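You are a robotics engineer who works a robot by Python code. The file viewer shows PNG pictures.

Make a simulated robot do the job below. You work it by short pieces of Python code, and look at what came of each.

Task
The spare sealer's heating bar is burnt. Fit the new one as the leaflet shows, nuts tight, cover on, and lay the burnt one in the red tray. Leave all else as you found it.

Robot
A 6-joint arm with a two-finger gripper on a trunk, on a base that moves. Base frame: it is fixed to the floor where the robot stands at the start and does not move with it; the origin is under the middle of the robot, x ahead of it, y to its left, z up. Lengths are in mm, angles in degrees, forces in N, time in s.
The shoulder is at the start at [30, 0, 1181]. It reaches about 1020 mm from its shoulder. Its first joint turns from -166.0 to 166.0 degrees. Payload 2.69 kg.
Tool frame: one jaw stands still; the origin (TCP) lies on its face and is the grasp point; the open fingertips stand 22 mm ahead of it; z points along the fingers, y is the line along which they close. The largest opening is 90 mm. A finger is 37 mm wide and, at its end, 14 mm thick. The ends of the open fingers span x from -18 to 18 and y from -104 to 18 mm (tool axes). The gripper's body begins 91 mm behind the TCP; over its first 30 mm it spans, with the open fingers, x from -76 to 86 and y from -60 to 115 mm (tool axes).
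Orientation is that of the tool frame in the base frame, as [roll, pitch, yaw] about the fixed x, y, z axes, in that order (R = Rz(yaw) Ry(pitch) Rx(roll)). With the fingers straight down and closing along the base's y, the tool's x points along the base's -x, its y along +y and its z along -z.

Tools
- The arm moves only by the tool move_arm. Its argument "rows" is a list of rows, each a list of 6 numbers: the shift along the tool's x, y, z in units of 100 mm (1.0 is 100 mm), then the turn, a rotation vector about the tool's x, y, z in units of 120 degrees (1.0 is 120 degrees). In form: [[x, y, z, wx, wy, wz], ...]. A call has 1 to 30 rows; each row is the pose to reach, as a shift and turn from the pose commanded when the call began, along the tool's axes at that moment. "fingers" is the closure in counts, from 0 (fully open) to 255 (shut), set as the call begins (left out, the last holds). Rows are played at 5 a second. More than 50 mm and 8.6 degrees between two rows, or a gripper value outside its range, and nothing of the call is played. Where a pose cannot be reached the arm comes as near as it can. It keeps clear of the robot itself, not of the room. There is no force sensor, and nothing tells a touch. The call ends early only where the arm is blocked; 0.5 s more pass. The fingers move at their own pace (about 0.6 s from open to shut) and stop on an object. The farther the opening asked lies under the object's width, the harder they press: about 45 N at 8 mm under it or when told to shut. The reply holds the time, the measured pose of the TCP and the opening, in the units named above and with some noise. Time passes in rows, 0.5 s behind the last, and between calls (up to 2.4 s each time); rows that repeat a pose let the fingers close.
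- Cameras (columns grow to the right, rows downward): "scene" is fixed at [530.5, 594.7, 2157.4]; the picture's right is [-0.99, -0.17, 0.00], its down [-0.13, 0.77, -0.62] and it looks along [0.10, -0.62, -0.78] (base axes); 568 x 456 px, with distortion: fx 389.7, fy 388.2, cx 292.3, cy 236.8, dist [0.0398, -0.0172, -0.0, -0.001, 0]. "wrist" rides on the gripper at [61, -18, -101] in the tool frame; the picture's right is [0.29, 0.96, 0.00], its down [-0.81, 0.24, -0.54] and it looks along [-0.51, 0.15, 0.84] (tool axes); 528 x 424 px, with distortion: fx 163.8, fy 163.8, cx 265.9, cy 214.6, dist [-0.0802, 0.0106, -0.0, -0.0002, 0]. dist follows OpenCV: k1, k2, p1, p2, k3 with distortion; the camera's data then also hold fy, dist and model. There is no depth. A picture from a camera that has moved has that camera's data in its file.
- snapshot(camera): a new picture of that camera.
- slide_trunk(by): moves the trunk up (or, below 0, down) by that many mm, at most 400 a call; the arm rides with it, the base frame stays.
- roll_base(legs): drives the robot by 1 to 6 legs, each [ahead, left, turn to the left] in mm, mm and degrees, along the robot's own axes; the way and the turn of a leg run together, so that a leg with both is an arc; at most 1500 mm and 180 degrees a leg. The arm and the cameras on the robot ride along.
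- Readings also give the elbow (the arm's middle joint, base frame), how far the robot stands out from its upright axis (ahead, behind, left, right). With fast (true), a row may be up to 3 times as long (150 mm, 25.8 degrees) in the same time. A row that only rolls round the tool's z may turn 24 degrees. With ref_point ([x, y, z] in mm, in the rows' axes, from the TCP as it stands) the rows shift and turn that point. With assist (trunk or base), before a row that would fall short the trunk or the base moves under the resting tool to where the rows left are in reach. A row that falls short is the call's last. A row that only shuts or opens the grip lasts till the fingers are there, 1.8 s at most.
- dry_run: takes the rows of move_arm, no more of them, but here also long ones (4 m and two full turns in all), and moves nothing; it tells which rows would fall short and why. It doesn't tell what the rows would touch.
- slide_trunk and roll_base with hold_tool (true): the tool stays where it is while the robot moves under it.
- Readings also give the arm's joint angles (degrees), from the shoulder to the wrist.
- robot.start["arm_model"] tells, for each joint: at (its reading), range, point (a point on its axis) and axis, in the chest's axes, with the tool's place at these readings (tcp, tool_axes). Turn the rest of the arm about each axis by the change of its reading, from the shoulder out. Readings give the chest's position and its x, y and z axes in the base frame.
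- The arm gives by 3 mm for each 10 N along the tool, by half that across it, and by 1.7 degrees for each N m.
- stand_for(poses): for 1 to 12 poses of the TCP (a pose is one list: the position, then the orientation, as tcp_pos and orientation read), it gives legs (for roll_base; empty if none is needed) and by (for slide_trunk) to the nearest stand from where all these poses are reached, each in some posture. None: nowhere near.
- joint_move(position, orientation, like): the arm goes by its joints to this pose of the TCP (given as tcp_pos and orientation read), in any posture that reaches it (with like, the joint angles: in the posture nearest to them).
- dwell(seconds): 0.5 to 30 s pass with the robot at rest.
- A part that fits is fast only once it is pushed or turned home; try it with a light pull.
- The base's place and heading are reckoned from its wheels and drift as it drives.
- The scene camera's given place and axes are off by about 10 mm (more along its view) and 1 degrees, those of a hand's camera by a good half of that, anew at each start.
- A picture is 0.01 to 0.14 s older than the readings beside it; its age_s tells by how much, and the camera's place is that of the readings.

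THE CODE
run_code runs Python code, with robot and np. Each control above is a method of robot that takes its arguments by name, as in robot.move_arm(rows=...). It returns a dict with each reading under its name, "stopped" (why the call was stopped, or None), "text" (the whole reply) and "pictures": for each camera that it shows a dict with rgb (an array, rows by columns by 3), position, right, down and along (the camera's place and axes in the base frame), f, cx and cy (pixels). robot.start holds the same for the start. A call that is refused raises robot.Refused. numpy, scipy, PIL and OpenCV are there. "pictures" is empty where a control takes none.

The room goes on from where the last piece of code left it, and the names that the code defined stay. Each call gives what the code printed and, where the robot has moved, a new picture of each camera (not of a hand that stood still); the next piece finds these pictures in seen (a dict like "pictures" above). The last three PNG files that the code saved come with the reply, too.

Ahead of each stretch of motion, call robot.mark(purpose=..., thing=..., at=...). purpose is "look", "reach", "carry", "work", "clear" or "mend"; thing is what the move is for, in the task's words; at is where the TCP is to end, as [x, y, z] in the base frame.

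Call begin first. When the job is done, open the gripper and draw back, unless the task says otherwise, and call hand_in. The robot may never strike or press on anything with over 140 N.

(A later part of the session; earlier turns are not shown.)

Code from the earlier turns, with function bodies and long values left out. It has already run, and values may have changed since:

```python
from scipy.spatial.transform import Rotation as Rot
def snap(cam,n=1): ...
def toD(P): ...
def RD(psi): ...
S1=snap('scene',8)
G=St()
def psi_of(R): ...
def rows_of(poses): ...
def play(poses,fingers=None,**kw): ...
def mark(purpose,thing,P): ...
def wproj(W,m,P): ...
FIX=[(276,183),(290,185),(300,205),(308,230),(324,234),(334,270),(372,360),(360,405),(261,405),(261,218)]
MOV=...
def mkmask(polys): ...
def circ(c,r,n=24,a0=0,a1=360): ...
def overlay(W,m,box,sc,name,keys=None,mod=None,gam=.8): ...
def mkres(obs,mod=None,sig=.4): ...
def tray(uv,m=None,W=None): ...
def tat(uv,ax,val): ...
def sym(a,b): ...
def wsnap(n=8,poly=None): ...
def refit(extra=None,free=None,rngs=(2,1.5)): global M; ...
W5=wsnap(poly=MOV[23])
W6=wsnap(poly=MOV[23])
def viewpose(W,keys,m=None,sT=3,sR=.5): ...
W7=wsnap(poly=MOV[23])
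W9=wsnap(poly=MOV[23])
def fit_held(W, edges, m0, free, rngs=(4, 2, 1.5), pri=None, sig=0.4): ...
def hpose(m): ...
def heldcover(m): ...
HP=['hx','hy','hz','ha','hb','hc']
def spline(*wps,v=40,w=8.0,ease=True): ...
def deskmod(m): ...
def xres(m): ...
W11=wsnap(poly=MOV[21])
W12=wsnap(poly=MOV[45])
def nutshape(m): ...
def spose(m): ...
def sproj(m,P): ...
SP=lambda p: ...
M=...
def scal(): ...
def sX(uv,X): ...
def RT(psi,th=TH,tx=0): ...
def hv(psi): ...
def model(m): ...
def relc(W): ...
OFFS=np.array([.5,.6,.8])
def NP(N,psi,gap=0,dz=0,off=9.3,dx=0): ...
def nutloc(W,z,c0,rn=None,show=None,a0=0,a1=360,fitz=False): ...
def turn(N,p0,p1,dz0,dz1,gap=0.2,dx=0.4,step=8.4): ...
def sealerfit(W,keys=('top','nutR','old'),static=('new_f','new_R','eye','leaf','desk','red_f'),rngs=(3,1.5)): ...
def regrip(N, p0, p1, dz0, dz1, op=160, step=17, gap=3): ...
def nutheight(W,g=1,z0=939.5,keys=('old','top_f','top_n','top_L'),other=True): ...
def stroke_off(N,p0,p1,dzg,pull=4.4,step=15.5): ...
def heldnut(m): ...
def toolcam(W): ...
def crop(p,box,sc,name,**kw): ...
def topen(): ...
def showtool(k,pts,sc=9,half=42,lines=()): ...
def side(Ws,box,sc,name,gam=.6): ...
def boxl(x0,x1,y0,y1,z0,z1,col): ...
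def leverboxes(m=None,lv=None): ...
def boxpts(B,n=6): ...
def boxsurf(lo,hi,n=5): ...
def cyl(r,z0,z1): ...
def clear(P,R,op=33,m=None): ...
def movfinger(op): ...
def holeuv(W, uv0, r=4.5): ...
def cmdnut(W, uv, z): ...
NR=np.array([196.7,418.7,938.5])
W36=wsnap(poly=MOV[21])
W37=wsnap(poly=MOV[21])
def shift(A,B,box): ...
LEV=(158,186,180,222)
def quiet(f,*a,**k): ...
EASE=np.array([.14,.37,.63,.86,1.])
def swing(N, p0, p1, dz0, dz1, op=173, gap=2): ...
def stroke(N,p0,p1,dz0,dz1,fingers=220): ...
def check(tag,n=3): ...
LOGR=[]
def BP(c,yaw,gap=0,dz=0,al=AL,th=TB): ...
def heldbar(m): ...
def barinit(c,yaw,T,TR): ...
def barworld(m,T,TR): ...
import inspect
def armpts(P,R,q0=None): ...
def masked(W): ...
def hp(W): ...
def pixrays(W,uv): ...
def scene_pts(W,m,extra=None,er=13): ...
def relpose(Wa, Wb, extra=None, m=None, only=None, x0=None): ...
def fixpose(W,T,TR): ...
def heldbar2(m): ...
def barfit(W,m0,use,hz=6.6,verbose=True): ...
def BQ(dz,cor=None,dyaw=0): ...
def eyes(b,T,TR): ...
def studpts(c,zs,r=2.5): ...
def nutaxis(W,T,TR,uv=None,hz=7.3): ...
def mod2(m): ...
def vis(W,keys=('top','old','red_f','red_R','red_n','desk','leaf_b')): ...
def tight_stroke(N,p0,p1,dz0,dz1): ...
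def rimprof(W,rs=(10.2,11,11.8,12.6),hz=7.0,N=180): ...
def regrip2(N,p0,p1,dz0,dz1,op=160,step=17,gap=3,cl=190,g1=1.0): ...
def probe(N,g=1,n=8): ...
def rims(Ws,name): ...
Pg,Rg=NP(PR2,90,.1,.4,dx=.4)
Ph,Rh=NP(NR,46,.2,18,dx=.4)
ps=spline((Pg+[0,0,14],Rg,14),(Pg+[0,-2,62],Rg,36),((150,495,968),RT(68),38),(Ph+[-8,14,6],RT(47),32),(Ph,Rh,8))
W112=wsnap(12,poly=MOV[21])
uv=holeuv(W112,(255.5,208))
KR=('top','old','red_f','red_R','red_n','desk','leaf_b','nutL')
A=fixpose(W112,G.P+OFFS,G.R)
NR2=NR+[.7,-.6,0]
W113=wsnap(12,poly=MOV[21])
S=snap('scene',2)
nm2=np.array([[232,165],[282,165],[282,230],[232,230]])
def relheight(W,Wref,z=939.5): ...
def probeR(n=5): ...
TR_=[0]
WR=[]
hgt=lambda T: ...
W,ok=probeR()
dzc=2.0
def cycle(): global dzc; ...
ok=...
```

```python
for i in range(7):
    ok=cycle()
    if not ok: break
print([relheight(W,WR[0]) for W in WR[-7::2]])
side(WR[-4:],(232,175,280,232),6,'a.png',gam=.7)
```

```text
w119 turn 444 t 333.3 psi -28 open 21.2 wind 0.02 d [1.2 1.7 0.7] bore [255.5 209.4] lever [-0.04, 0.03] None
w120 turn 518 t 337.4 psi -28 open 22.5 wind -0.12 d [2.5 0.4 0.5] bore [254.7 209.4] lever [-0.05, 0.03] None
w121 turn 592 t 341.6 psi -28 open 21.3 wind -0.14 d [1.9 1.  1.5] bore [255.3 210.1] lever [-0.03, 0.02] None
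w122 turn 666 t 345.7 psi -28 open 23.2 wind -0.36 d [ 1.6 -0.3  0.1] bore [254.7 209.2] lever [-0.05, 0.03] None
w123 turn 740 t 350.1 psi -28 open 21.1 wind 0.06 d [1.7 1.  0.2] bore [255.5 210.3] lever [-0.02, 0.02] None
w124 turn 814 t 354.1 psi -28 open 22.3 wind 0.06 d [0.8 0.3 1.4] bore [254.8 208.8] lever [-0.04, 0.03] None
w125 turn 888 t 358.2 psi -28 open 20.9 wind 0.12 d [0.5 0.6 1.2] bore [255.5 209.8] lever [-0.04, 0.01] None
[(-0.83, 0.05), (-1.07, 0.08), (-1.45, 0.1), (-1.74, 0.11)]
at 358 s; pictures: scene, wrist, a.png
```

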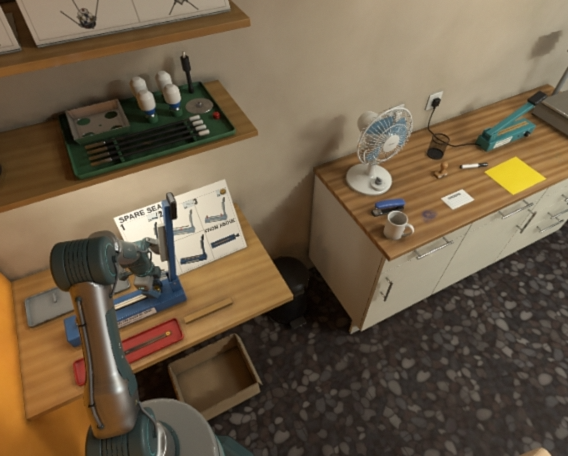

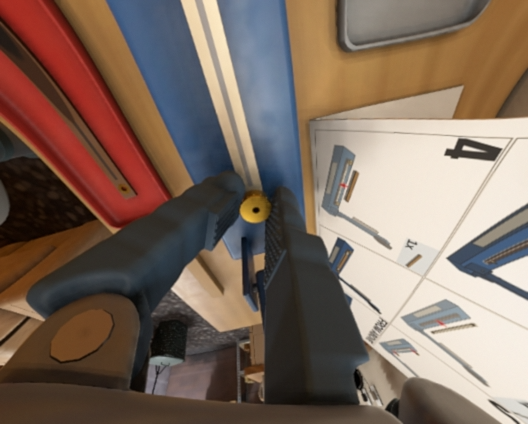

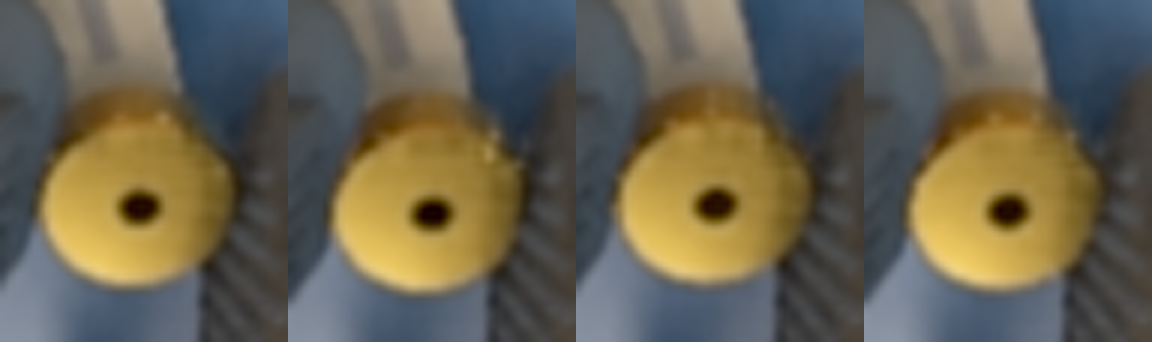

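```python
for i in range(7):
    ok=cycle()
    if not ok or WR[-1]['wind']>.45: break
print([relheight(W,WR[0]) for W in WR[-7::2]],'original tight',relheight(W36,WR[-1]))
side(WR[-3:]+[W36],(232,175,280,232),6,'a.png',gam=.7)
```

```text
w126 turn 962 t 362.4 psi -28 open 22.7 wind -0.00 d [1.9 1.2 0.9] bore [254.8 209.2] lever [-0.03, 0.03] None
w127 turn 1036 t 366.5 psi -28 open 21.4 wind 0.08 d [ 1.5 -0.2  0.4] bore [255.3 210.1] lever [-0.02, 0.03] None
w128 turn 1110 t 370.9 psi -28 open 22.6 wind 0.15 d [ 1.8 -0.4  0.2] bore [254.8 209.3] lever [-0.01, 0.02] None
w129 turn 1184 t 375.2 psi -28 open 21.0 wind 0.00 d [0.9 1.1 0.4] bore [255.4 209.6] lever [-0.02, 0.03] None
w130 turn 1258 t 379.6 psi -28 open 22.9 wind -0.07 d [ 1.4 -0.3 -1.2] bore [254.7 209.4] lever [-0.02, 0.01] None
w131 turn 1332 t 384.0 psi -28 open 21.1 wind 0.02 d [ 1.1 -0.1 -0.2] bore [255.7 209.2] lever [-0.03, 0.01] None
w132 turn 1406 t 388.2 psi -28 open 22.2 wind 0.02 d [ 2.3  1.6 -0.8] bore [254.8 209.2] lever [-0.03, 0.02] None
[(-1.96, 0.09), (-2.23, 0.13), (-2.58, 0.09), (-2.75, 0.17)] original tight (-0.19, -0.13)
at 388 s; pictures: scene, wrist, a.png
```

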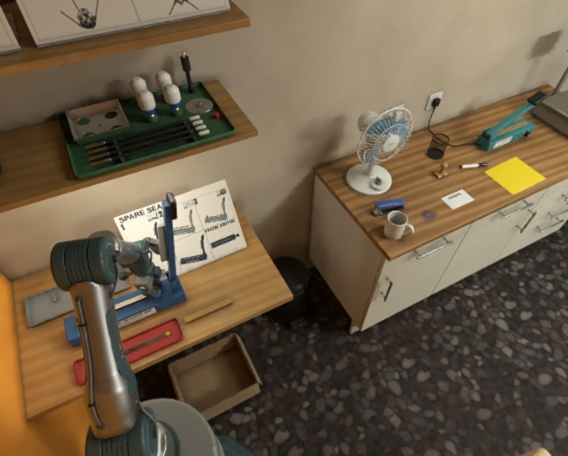

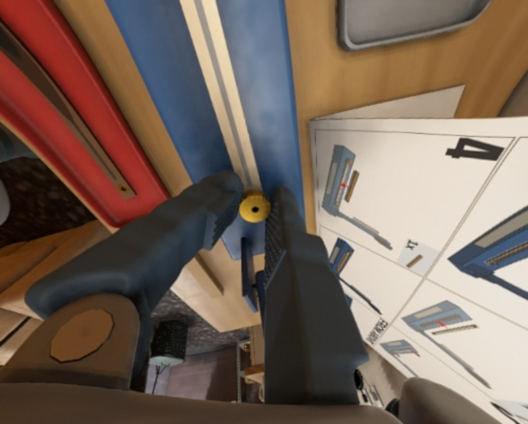

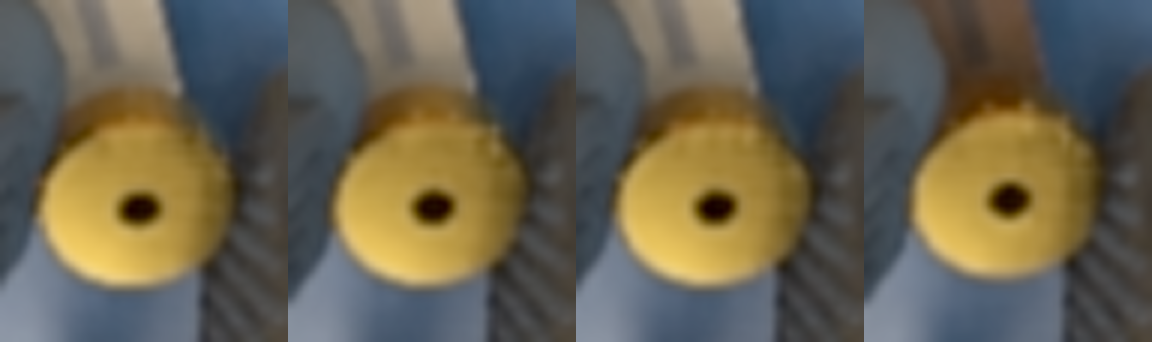

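```python
Sref=snap('scene',4);LEFT=(60,314,78,350)
def sealer_ok():
    S=snap('scene',3);a=shift(Sref,S,LEFT)[0];print('    sealer left end',a);return np.hypot(*a)<.35
print(shift(S1,Sref,LEFT))
ok=cycle() and sealer_ok()
print(relheight(WR[-1],W36x) if 'W36x' in globals() else relheight(W36,WR[-1]))
def part(p0,p1,close=False):
    n=max(2,int(np.ceil(abs(p1-p0)/8.3)))
    quiet(play,([(G.P,G.R)] if close else [])+[NP(NR,p0+(p1-p0)*t,.2,.25,dx=.4) for t in np.arange(1,n+1)/n],fingers=220);TR_[0]+=p0-p1
    W,ok=probeR(8);WR.append(W);return ok and sealer_ok()
if ok and WR[-1]['wind']<.45:
    swing(NR,-28,46,.25,.25);pc=46
    for p1 in (21,-4,-28):
        ok=part(pc,p1,close=pc==46);pc=p1
        if not ok: break
    if pc==-28: print(relheight(W36,WR[-1]))
rims(WR[-4:],'b.png')
```

```text
([3.73, -2.2], 0.284)
w133 turn 1480 t 392.3 psi -28 open 21.3 wind -0.15 d [-0.1  0.1 -0.3] bore [255.6 209.4] lever [-0.01, 0.02] None
    sealer left end [-0.0, 0.01]
(-0.23, -0.13)
w134 turn 1505 t 397.0 psi 21 open 22.3 wind -0.25 d [0.6 1.2 0.2] bore [254.9 209.7] lever [-0.02, 0.02] None
    sealer left end [0.03, 0.05]
w135 turn 1530 t 398.1 psi -4 open 22.3 wind -0.16 d [ 2.1 -0.3  0.7] bore [254.9 209.7] lever [-0.02, 0.01] None
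    sealer left end [0.01, 0.04]
w136 turn 1554 t 399.0 psi -28 open 22.3 wind 0.21 d [ 0.8  0.8 -0.5] bore [254.8 209. ] lever [-0.02, 0.01] None
    sealer left end [0.02, 0.01]
(0.17, -0.11)
at 399 s; pictures: scene, wrist, b.png
```

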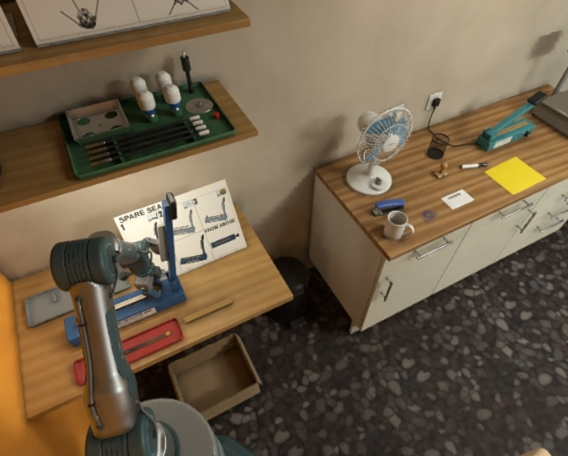

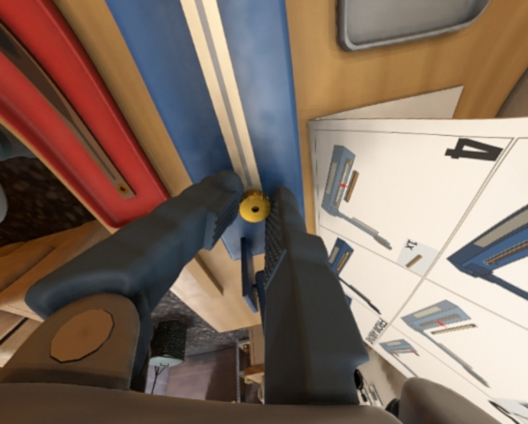

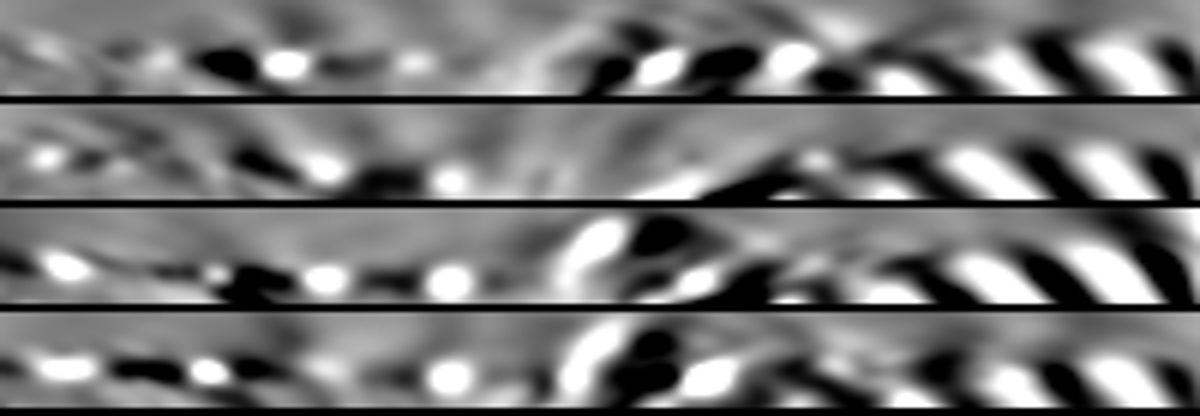

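```python
swing(NR,-28,46,.25,.25);pc=46
for p1 in (26,7,-11,-28):
    ok=part(pc,p1,close=pc==46);pc=p1
    if not ok or WR[-1]['wind']>.85: break
if pc==-28: print(relheight(W36,WR[-1]))
rims(WR[-4:],'b.png')
```

```text
w137 turn 1574 t 402.9 psi 26 open 20.9 wind 0.17 d [ 0.1  1.1 -0.9] bore [255.3 210.7] lever [-0.02, 0.01] None
at 403 s; pictures: scene, wrist, b.png
```

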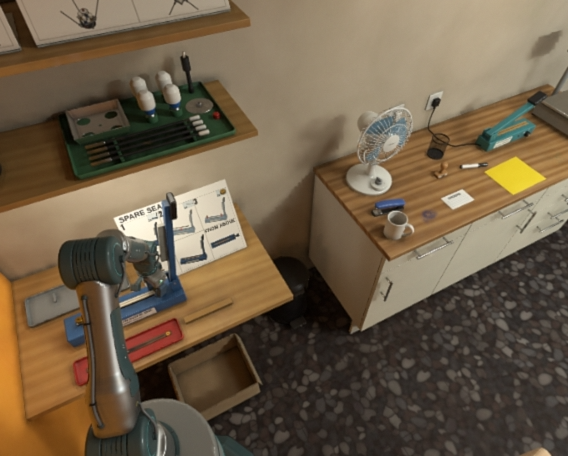

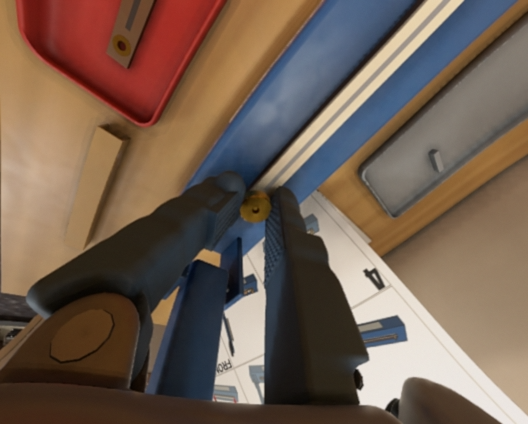

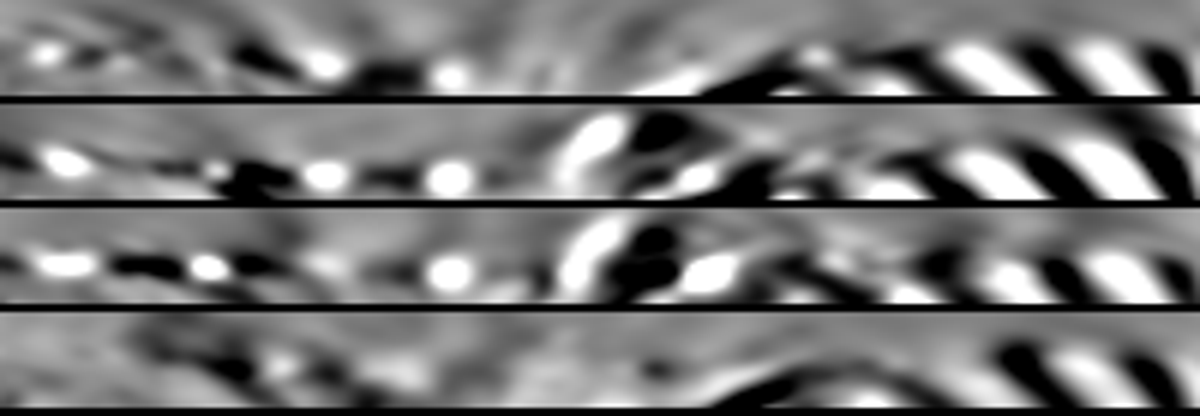

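```python
side(WR[-4:],(232,175,280,232),6,'a.png',gam=.7);sealer_ok()
```

```text
sealer left end [0.01, 0.04]
at 403 s; pictures: a.png
```

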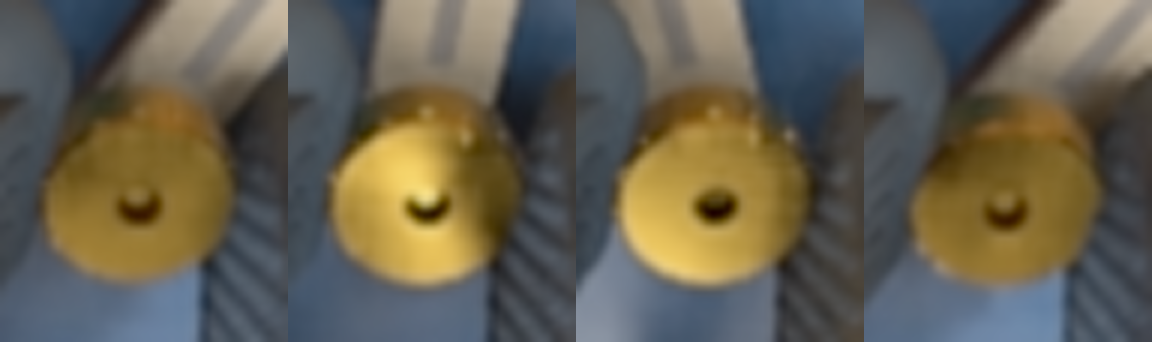

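```python
src=inspect.getsource(probeR).replace('<2.6','<3.6');exec(src)
for p1 in (7,-11,-28):
    ok=part(pc,p1);pc=p1
    if not ok or WR[-1]['wind']>.85: break
if pc==-28: print(relheight(W36,WR[-1]))
rims(WR[-4:],'b.png')
```

```text
w138 turn 1593 t 403.9 psi 7 open 20.9 wind 0.14 d [0.6 1.5 0.6] bore [255.4 210.6] lever [-0.01, 0.03] None
    sealer left end [0.03, 0.02]
w139 turn 1611 t 404.8 psi -11 open 20.9 wind -0.04 d [0.  1.2 0.3] bore [255.4 210.5] lever [-0.03, 0.02] None
    sealer left end [0.02, 0.01]
w140 turn 1628 t 405.8 psi -28 open 20.9 wind 0.13 d [0.1 0.8 0. ] bore [255.3 209.8] lever [-0.02, 0.01] None
    sealer left end [0.0, 0.01]
(0.19, -0.03)
at 406 s; pictures: scene, wrist, b.png
```

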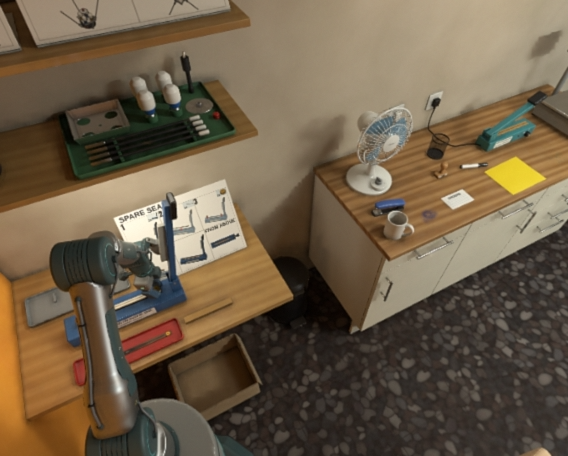

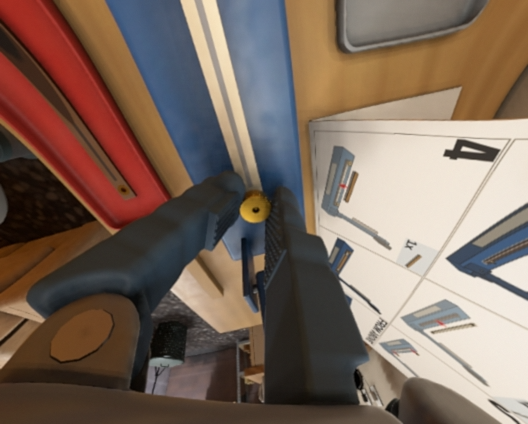

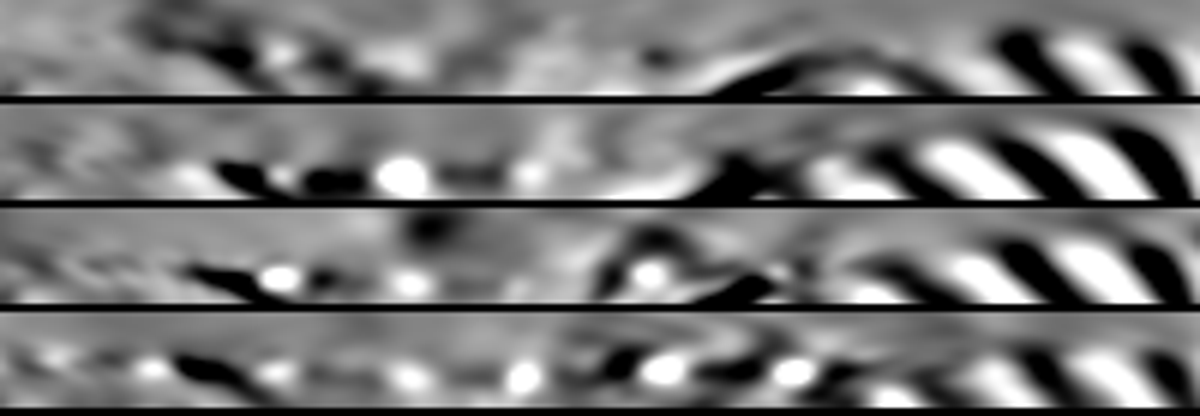

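```python
swing(NR,-28,46,.25,.25);pc=46
for p1 in (29,14,0,-14,-28):
    ok=part(pc,p1,close=pc==46);pc=p1
    if not ok or WR[-1]['wind']>.85: break
if pc==-28: print(relheight(W36,WR[-1]))
rims(WR[-5:],'b.png')
```

```text
w141 turn 1645 t 409.4 psi 29 open 22.3 wind 0.56 d [ 0.8  0.6 -0. ] bore [255.1 209.1] lever [-0.03, 0.01] None
    sealer left end [0.03, 0.05]
w142 turn 1660 t 410.1 psi 14 open 22.3 wind 0.69 d [ 1.7 -0.1  0.8] bore [255.  208.9] lever [-0.02, 0.01] None
    sealer left end [0.05, 0.05]
w143 turn 1674 t 410.8 psi 0 open 22.3 wind 0.67 d [ 0.5  0.2 -0.7] bore [255. 209.] lever [-0.01, 0.02] None
    sealer left end [0.02, 0.03]
w144 turn 1688 t 411.6 psi -14 open 22.3 wind 0.42 d [1.9 0.7 0. ] bore [254.9 208.8] lever [-0.03, 0.02] None
    sealer left end [0.02, 0.03]
w145 turn 1702 t 412.6 psi -28 open 22.3 wind -0.09 d [1.2 0.5 1.1] bore [255.  207.8] lever [-0.02, 0.02] None
    sealer left end [-0.02, 0.01]
(0.16, -0.14)
at 413 s; pictures: scene, wrist, b.png
```

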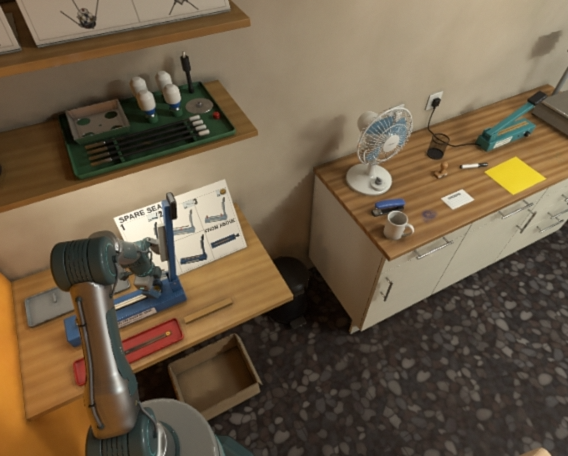

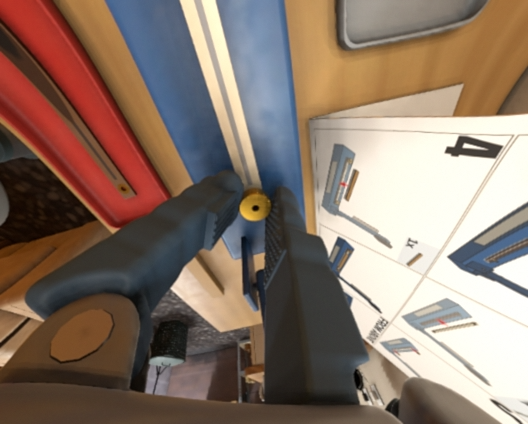

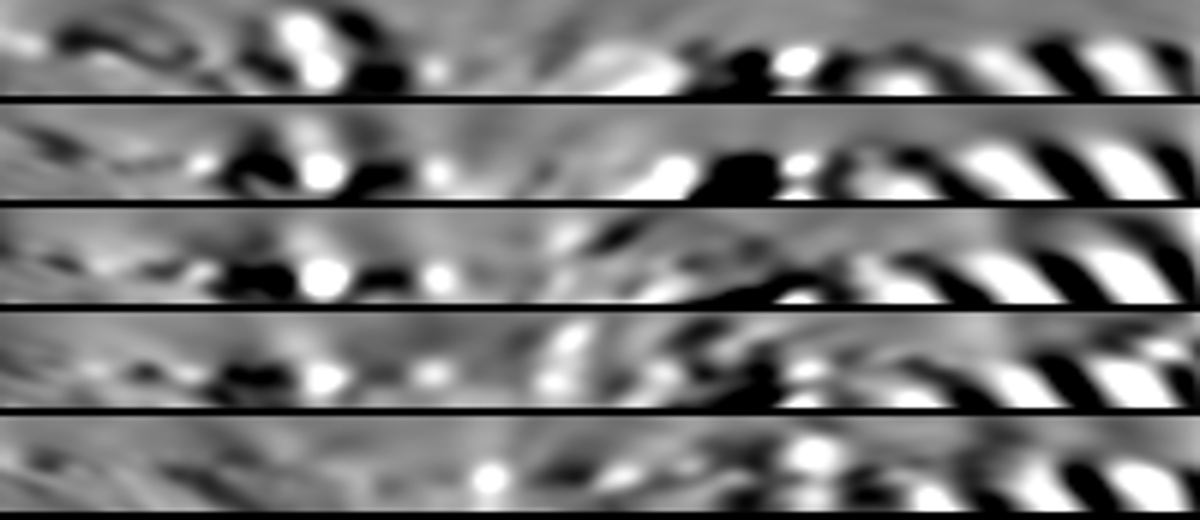

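```python
swing(NR,-28,34,.25,.25);pc=34
for p1 in (22,10,-2):
    ok=part(pc,p1,close=pc==34);pc=p1
    if not ok or WR[-1]['wind']>.95: break
rims(WR[-3:],'b.png');side(WR[-3:],(235,185,277,228),9,'a.png',gam=.8)
```

```text
w146 turn 1714 t 416.2 psi 22 open 22.3 wind 0.81 d [ 1.2  0.1 -0.1] bore [254.9 209.8] lever [-0.02, 0.02] None
    sealer left end [0.03, 0.05]
w147 turn 1726 t 416.9 psi 10 open 22.3 wind 0.67 d [ 1.6  1.4 -0.3] bore [255.  209.8] lever [-0.01, 0.02] None
    sealer left end [0.06, 0.02]
w148 turn 1738 t 417.6 psi -2 open 22.3 wind 0.57 d [ 2.2  0.5 -1. ] bore [254.8 209.1] lever [-0.02, 0.03] None
    sealer left end [0.03, 0.02]
at 418 s; pictures: scene, wrist, b.png, a.png
```

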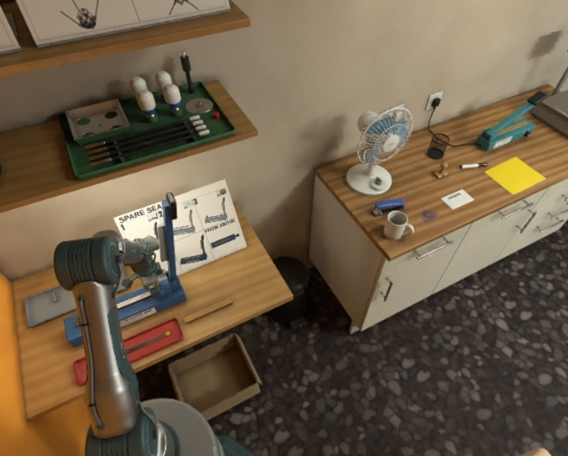

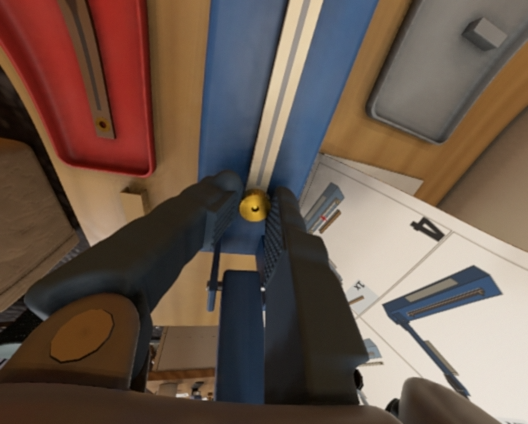

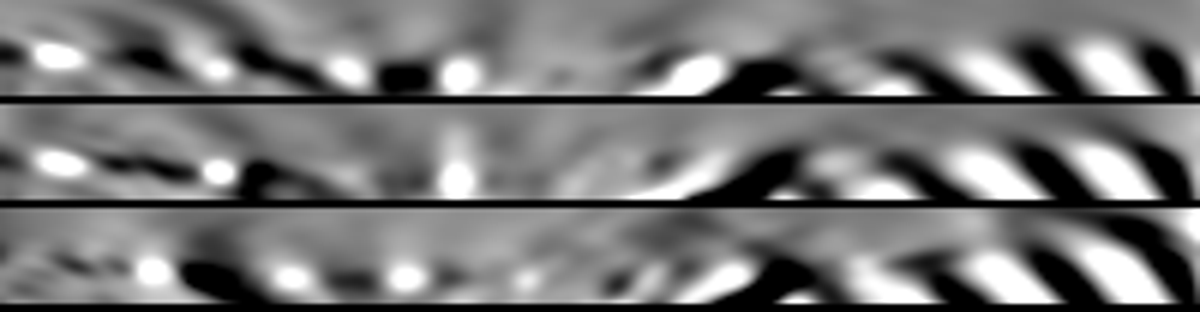

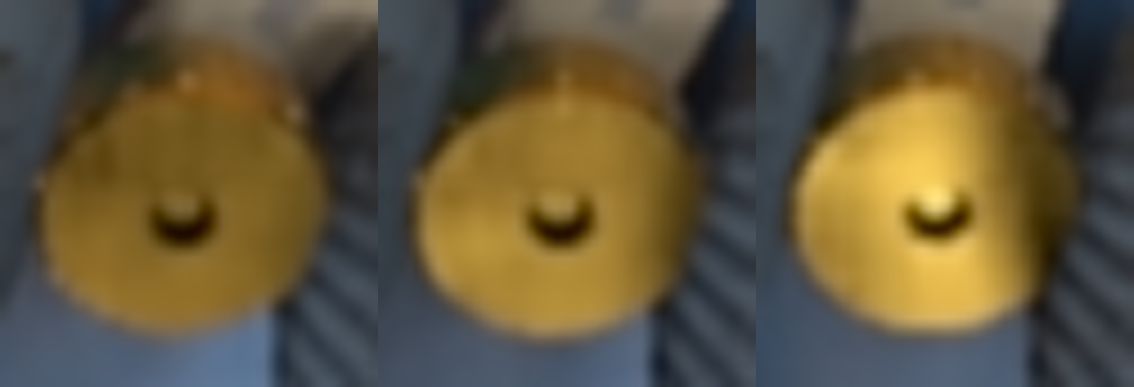

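```python
for nm in ('hc','hc2','hc3','hc4'):
    m_=globals()[nm];print(nm,{k:round(float(m_[k]),2) for k in HP})
for n in (5,6,7,9,10,11,12):
    W=globals()['W%d'%n];print(n,np.round(W['T'],1),round(psi_of(W['TR']),2),W['open'])
print([(np.round(a[0],1).tolist(),np.round(toD(a[2]),1).tolist(),a[4]) for a in G.log[:16]])
side([W5,W6,W7],(200,40,340,320),2.6,'a.png',gam=.7);side([W9,W11,W12],(200,40,340,320),2.6,'b.png',gam=.7)
crop(WR[-1],(290,140,528,424),4,'c.png',gam=1.2)
```

```text
hc {'hx': 0.41, 'hy': -9.12, 'hz': 0.72, 'ha': 0.85, 'hb': -0.59, 'hc': 0.39}
hc2 {'hx': 0.43, 'hy': -9.1, 'hz': 0.77, 'ha': 0.89, 'hb': -0.65, 'hc': 0.37}
hc3 {'hx': 0.68, 'hy': -9.02, 'hz': 0.09, 'ha': 3.49, 'hb': -0.53, 'hc': 0.05}
hc4 {'hx': 0.94, 'hy': -10.44, 'hz': 1.61, 'ha': 0.7, 'hb': -0.69, 'hc': 0.08}
5 [183.5 549.6 939.5] -179.45 15.1
6 [181.  549.4 931.1] -179.41 34.5
7 [181.9 549.2 932.5] -179.38 21.5
9 [183.9 549.2 965.6] -179.32 21.5
10 [ 60.7 279.7 885.7] -179.42 21.5
11 [ 60.1 279.2 871.8] -179.42 21.5
12 [ 59.9 279.3 871.7] -179.35 36.8
[([165.0, 580.0, 1040.0], [165.0, 579.2, 1041.0], 44.8), ([176.0, 548.0, 972.0], [176.8, 547.5, 972.7], 44.8), ([181.5, 548.5, 937.0], [182.7, 548.2, 937.6], 44.8), ([181.5, 548.5, 937.0], [182.8, 548.7, 940.8], 15.1), ([181.5, 548.5, 930.0], [180.9, 547.7, 933.3], 34.5), ([182.3, 548.5, 928.0], [181.1, 547.7, 933.3], 34.5), ([182.3, 548.5, 928.0], [183.7, 548.6, 932.4], 21.5), ([183.0, 548.6, 965.0], [183.9, 548.7, 966.0], 21.5), ([60.0, 280.0, 884.0], [60.6, 278.8, 886.1], 21.5), ([60.0, 280.0, 869.5], [60.9, 278.0, 871.5], 21.5), ([59.0, 280.0, 870.5], [60.6, 278.1, 871.5], 36.8), ([150.0, 610.0, 1020.0], [152.3, 609.8, 1020.7], 36.8), ([200.0, 667.9, 967.2], [200.2, 667.3, 968.4], 36.8), ([198.7, 669.5, 946.7], [200.8, 669.2, 948.9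], 36.8), ([198.7, 669.5, 946.7], [198.5, 668.6, 947.6], 22.5), ([195.4, 686.3, 947.3], [196.6, 685.2, 947.1], 22.5)]
at 418 s; pictures: a.png, b.png, c.png
```

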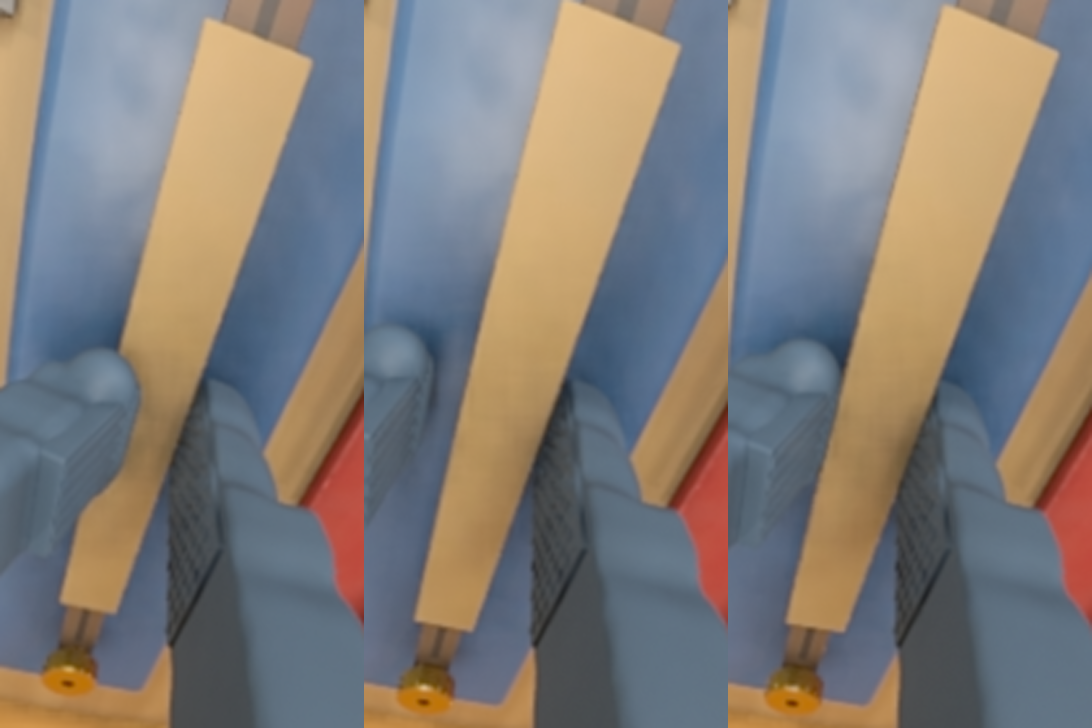

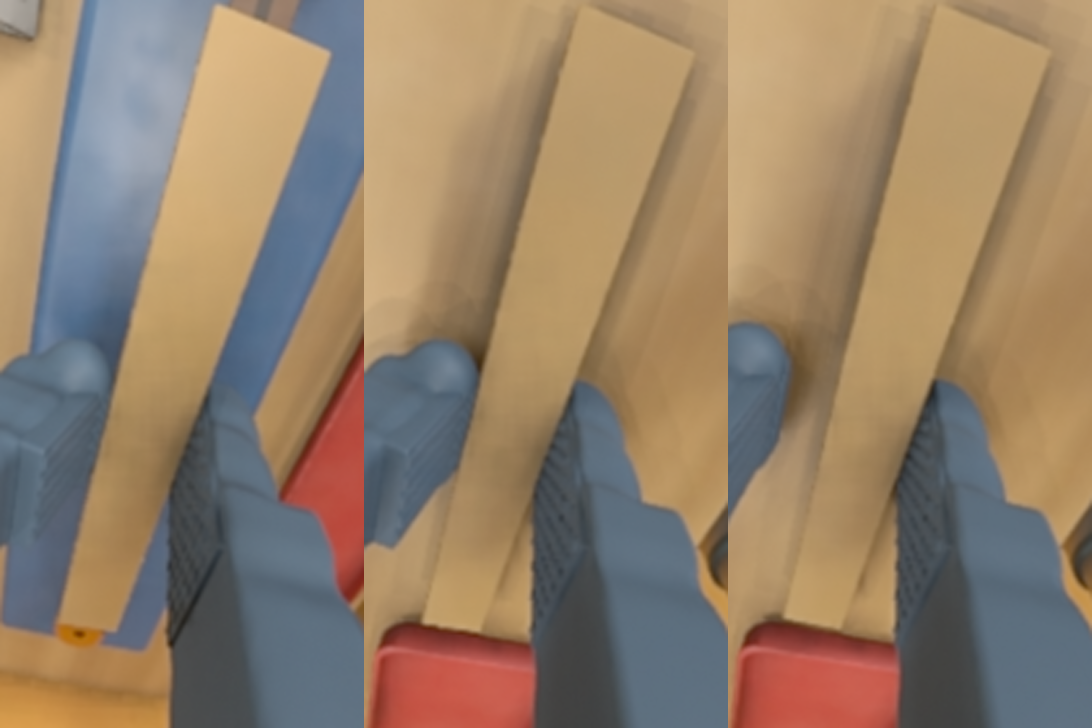

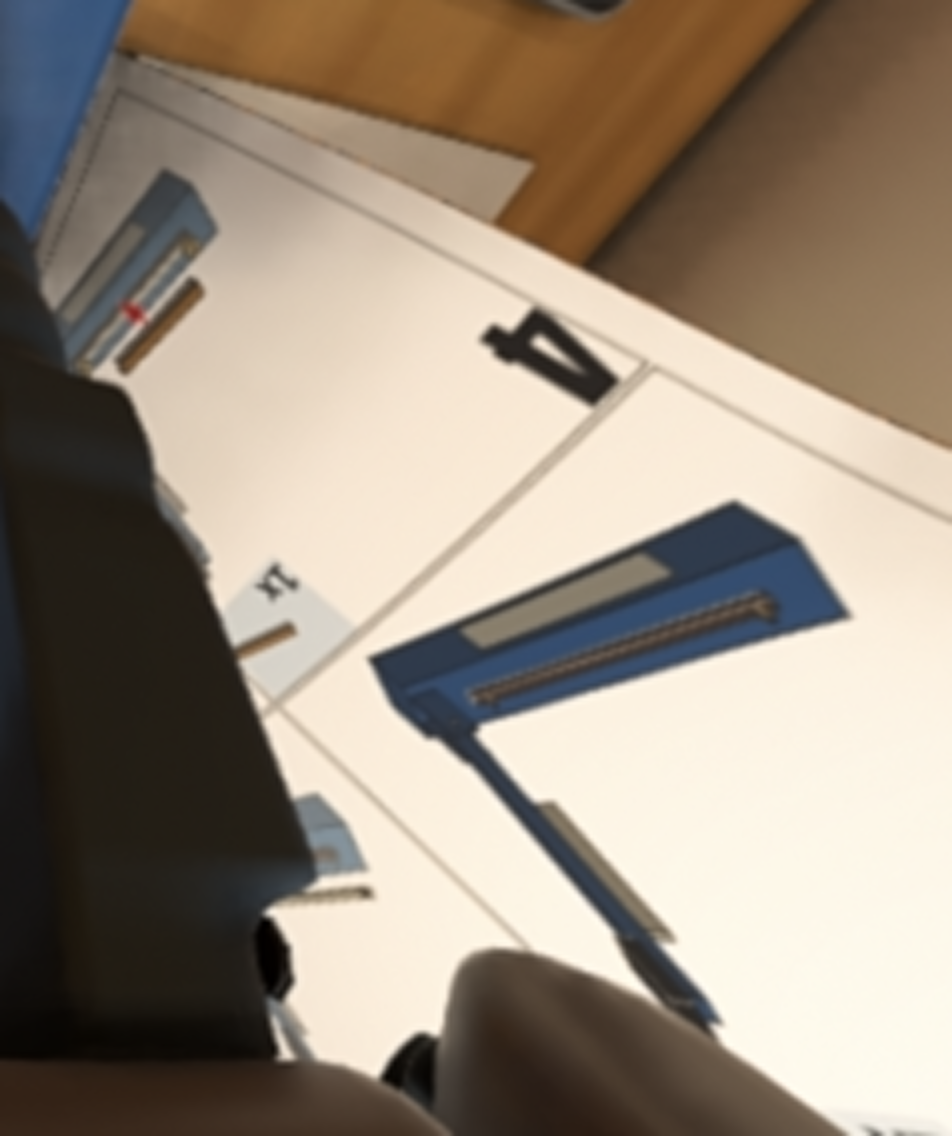

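```python
out=[(G.P,G.R),NP(NR,-2,1.5,1,dx=.4),NP(NR,-2,3,6,dx=.4),(NP(NR,-2,3,18,dx=.4)[0]+[0,3,0],RT(-2)),(NP(NR,0,3,26,dx=.4)[0]+[-1,14,0],RT(0))]
print([min(clear(*p).values()) for p in out])
CVR=RD(180.5);Phc=np.array([56.5,279.0,893.0])
sv=(G.P,G.R);G.P,G.R=out[-1]
ps=spline(((180,478,984),RT(30,8),36),((125,490,984),RT(95,5),40),((72,425,972),RT(155,2),42),((58,325,940),RD(178),42),(Phc+[0,4,16],CVR,34),(Phc,CVR,16),w=15)
G.P,G.R=sv
print(len(ps),[(np.round(p[0],0).tolist(),round(psi_of(p[1])),min(clear(*p).values())) for p in ps])
print(robot.dry_run(rows=rows_of(out+ps))['text'])
```

```text
[11.9, 11.2, 7.0, 8.0, 19.1]
16 [([194.0, 460.0, 980.0], 14, 42.9), ([181.0, 478.0, 984.0], 29, 56.5), ([168.0, 482.0, 984.0], 43, 62.6), ([156.0, 486.0, 984.0], 58, 71.3), ([144.0, 489.0, 984.0], 72, 67.4), ([132.0, 490.0, 984.0], 87, 66.4), ([119.0, 489.0, 984.0], 101, 69.7), ([105.0, 480.0, 982.0], 116, 70.4), ([91.0, 463.0, 979.0], 130, 69.9), ([79.0, 442.0, 975.0], 145, 65.9), ([70.0, 418.0, 970.0], 157, 60.1), ([63.0, 379.0, 960.0], 166, 54.0), ([59.0, 337.0, 945.0], 175, 56.3), ([57.0, 303.0, 928.0], 179, 59.8), ([56.0, 283.0, 908.0], -180, 66.7), ([56.0, 279.0, 893.0], -180, 67.2)]
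would fall short: row 19, 20, 21 (row 19: joint 6 at its end (1 is at the shoulder); short by 5.0 mm and 66.0 degrees; another posture of the arm reaches the last pose; with assist the robot looks for a place from which the rows are in reach)
at 418 s; pictures: scene, wrist
```

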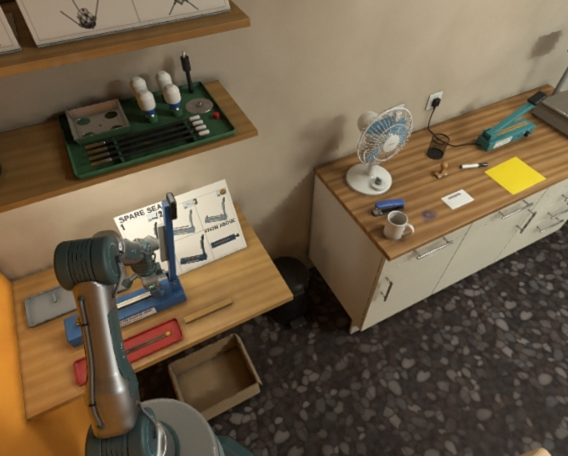

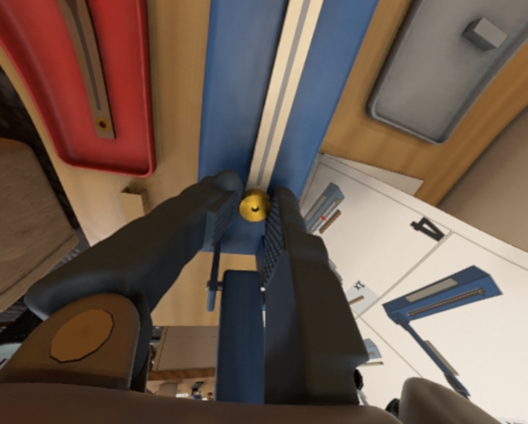

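```python
def unwrap(rows):
    rows=[list(r_) for r_ in rows];prev=np.zeros(3)
    for r_ in rows:
        w=np.array(r_[3:])*120;a=np.linalg.norm(w)
        if a>1e-6:
            alt=w/a*(a-360)
            if np.linalg.norm(alt-prev)<np.linalg.norm(w-prev): w=alt
        r_[3:]=[float(x) for x in w/120];prev=w
    return rows
txt=robot.dry_run(rows=unwrap(rows_of(out+ps)))['text'];print(txt)
if 'every row' in txt:
    mark('clear','right nut, tight',out[-1][0])
    quiet(play,out,fingers=160)
    W149=wsnap(6,poly=MOV[32]);crop(W149,(170,110,350,290),4,'w0.png',gam=.7)
    mark('reach','cover',[60,279,871])
    r=play(ps,fast=True)
    W150=wsnap(8,poly=MOV[32]);S=snap('scene',3);print(shift(S1,S,LEV))
    crop(W150,(130,0,400,340),3,'w.png');crop(S,(20,200,280,400),4,'s.png')
```

```text
every row is in reach
w149 camT [208.26, 432.42, 971.6] d [0.76, -0.08, -1.1] dR [0.19, -0.01, -0.11]
t 423.1 P [ 55.9 278.1 892.9] psi -179.5 dP [-0.6 -0.9 -0.1] dR [0.0, -0.0, 0.0] open 33.5 q [37.2, 41.5, 0.0, 114.7, 0.1, 23.7, -126.9] stop None
w150 camT [54.86, 279.33, 892.56] d [-1.64, 0.33, -0.44] dR [0.07, -0.03, -0.01]
([-0.02, 0.01], 1.0)
at 423 s; pictures: scene, wrist, w0.png, w.png, s.png
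```

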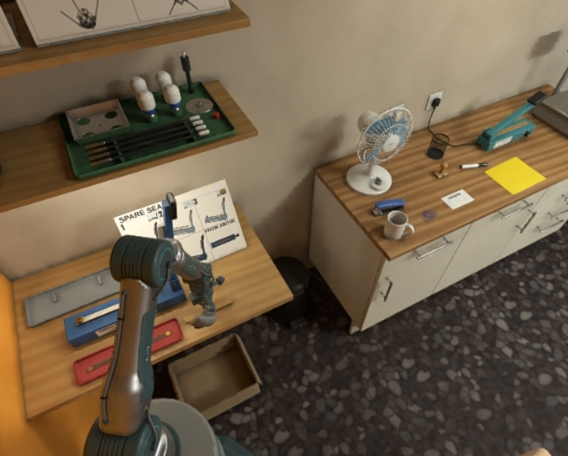

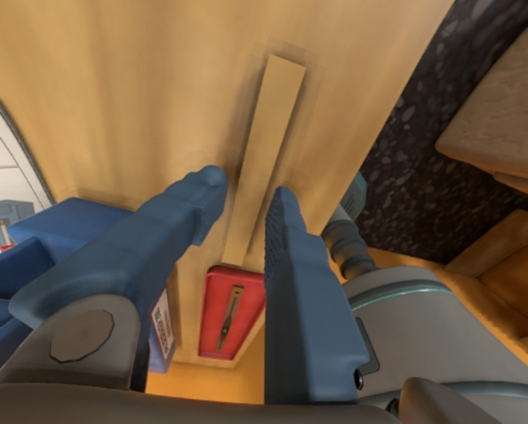

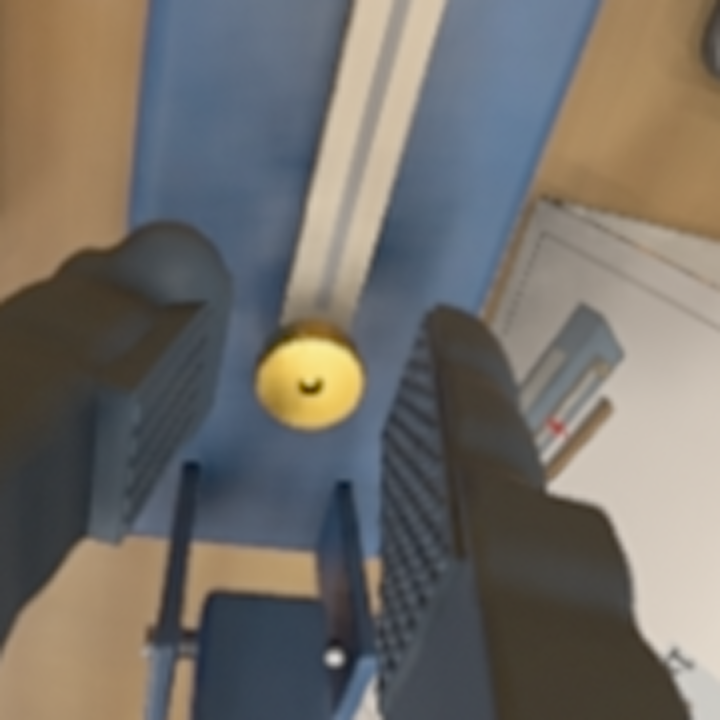

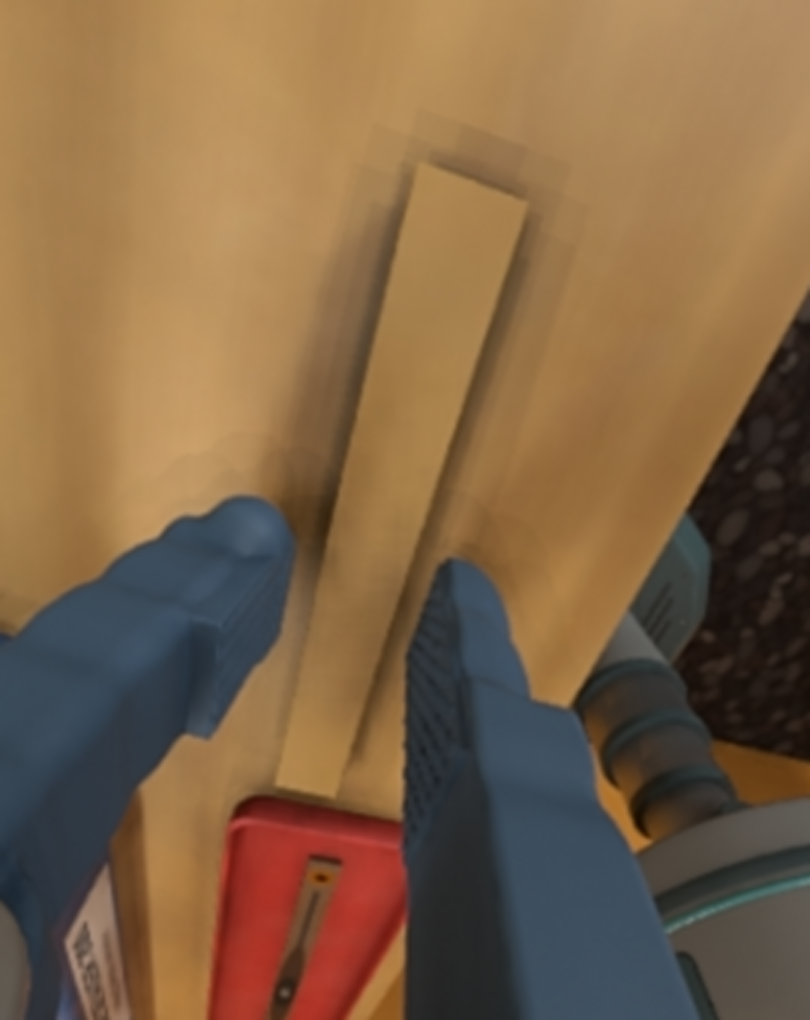

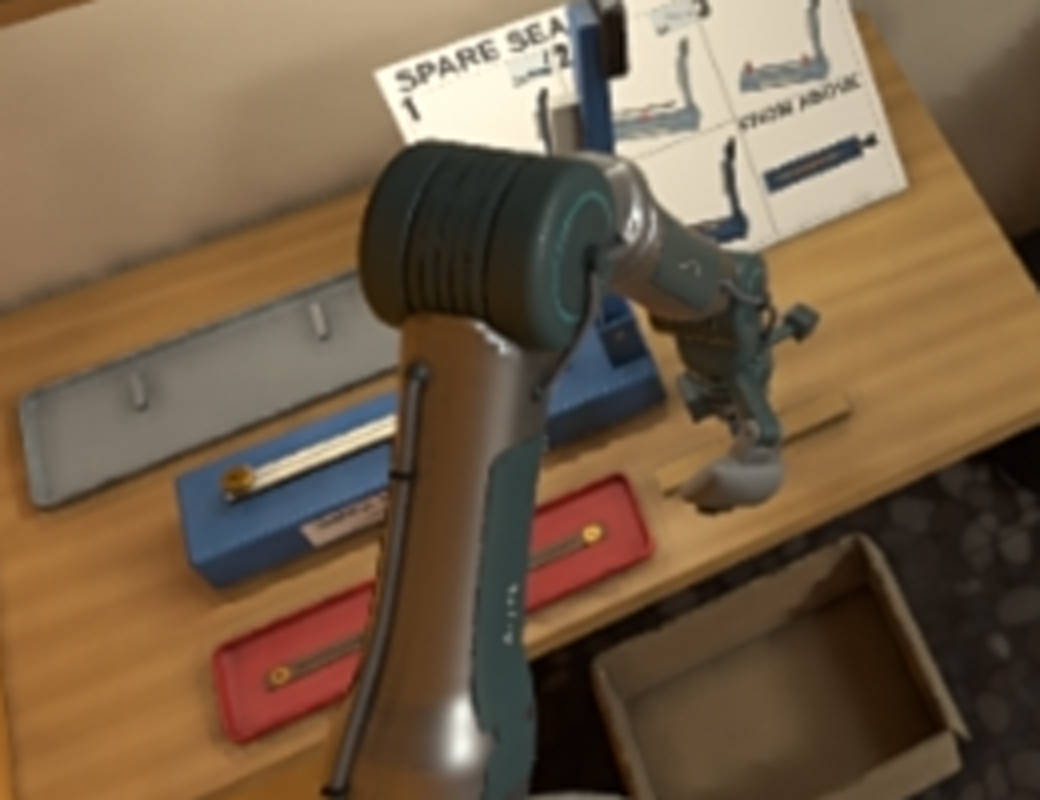

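```python
def covfit(W,init,pri=None,poly=None):
    W=dict(W)
    if poly is not None: W['mask']=mkmask([FIX,poly])
    m0=dict(zip(HP,init));p={'ha':(init[3],1.0),'hb':(0,.5)};p.update(pri or {})
    return fit_held(W,heldcover,m0,HP,pri=p,rngs=(4,2,1.5))
c150,Wt=covfit(W150,[1,-15,27.5,0,0,0]);overlay(Wt,c150,(200,40,340,290),4,'o.png',mod=heldcover)
o,R_=hpose(c150);print('cmd centre',G.P+G.R@o,'yaw',psi_of(G.R@R_))
c7,_=covfit(W7,[0,-10.3,4.5,0,0,0],poly=MOV[21]);c9,_=covfit(W9,[0,-10.3,4.5,0,0,0],poly=MOV[21]);c11,_=covfit(W11,[0,-10.3,4.5,0,0,0],poly=MOV[21]);c12,_=covfit(W12,[0,-11.3,5.5,0,0,0],poly=MOV[37]);c6,_=covfit(W6,[0,-13,4.5,0,0,0],poly=MOV[37])
```

```text
hx=0.54(0.16) hy=-16.40(0.05) hz=26.75(0.24) ha=0.15(0.81) hb=-0.57(0.23) hc=-0.21(0.05) | rms 0.61
cmd centre [ 72.9 278.6 866.2] yaw -179.29007188216855
hx=1.60(0.15) hy=-10.68(0.05) hz=5.08(0.19) ha=0.63(0.70) hb=-0.69(0.18) hc=-0.00(0.04) | rms 0.28
hx=1.57(0.15) hy=-10.69(0.05) hz=5.03(0.20) ha=0.60(0.71) hb=-0.63(0.19) hc=0.02(0.04) | rms 0.33
hx=1.50(0.16) hy=-10.59(0.05) hz=4.94(0.20) ha=1.57(0.71) hb=-0.62(0.19) hc=-0.08(0.05) | rms 0.76
hx=1.62(0.15) hy=-11.91(0.05) hz=6.30(0.19) ha=0.50(0.73) hb=-0.61(0.19) hc=-0.11(0.05) | rms 0.77
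hx=1.58(0.14) hy=-13.67(0.04) hz=5.05(0.18) ha=-0.27(0.71) hb=-0.61(0.18) hc=-0.04(0.04) | rms 0.28
at 423 s; pictures: o.png
```

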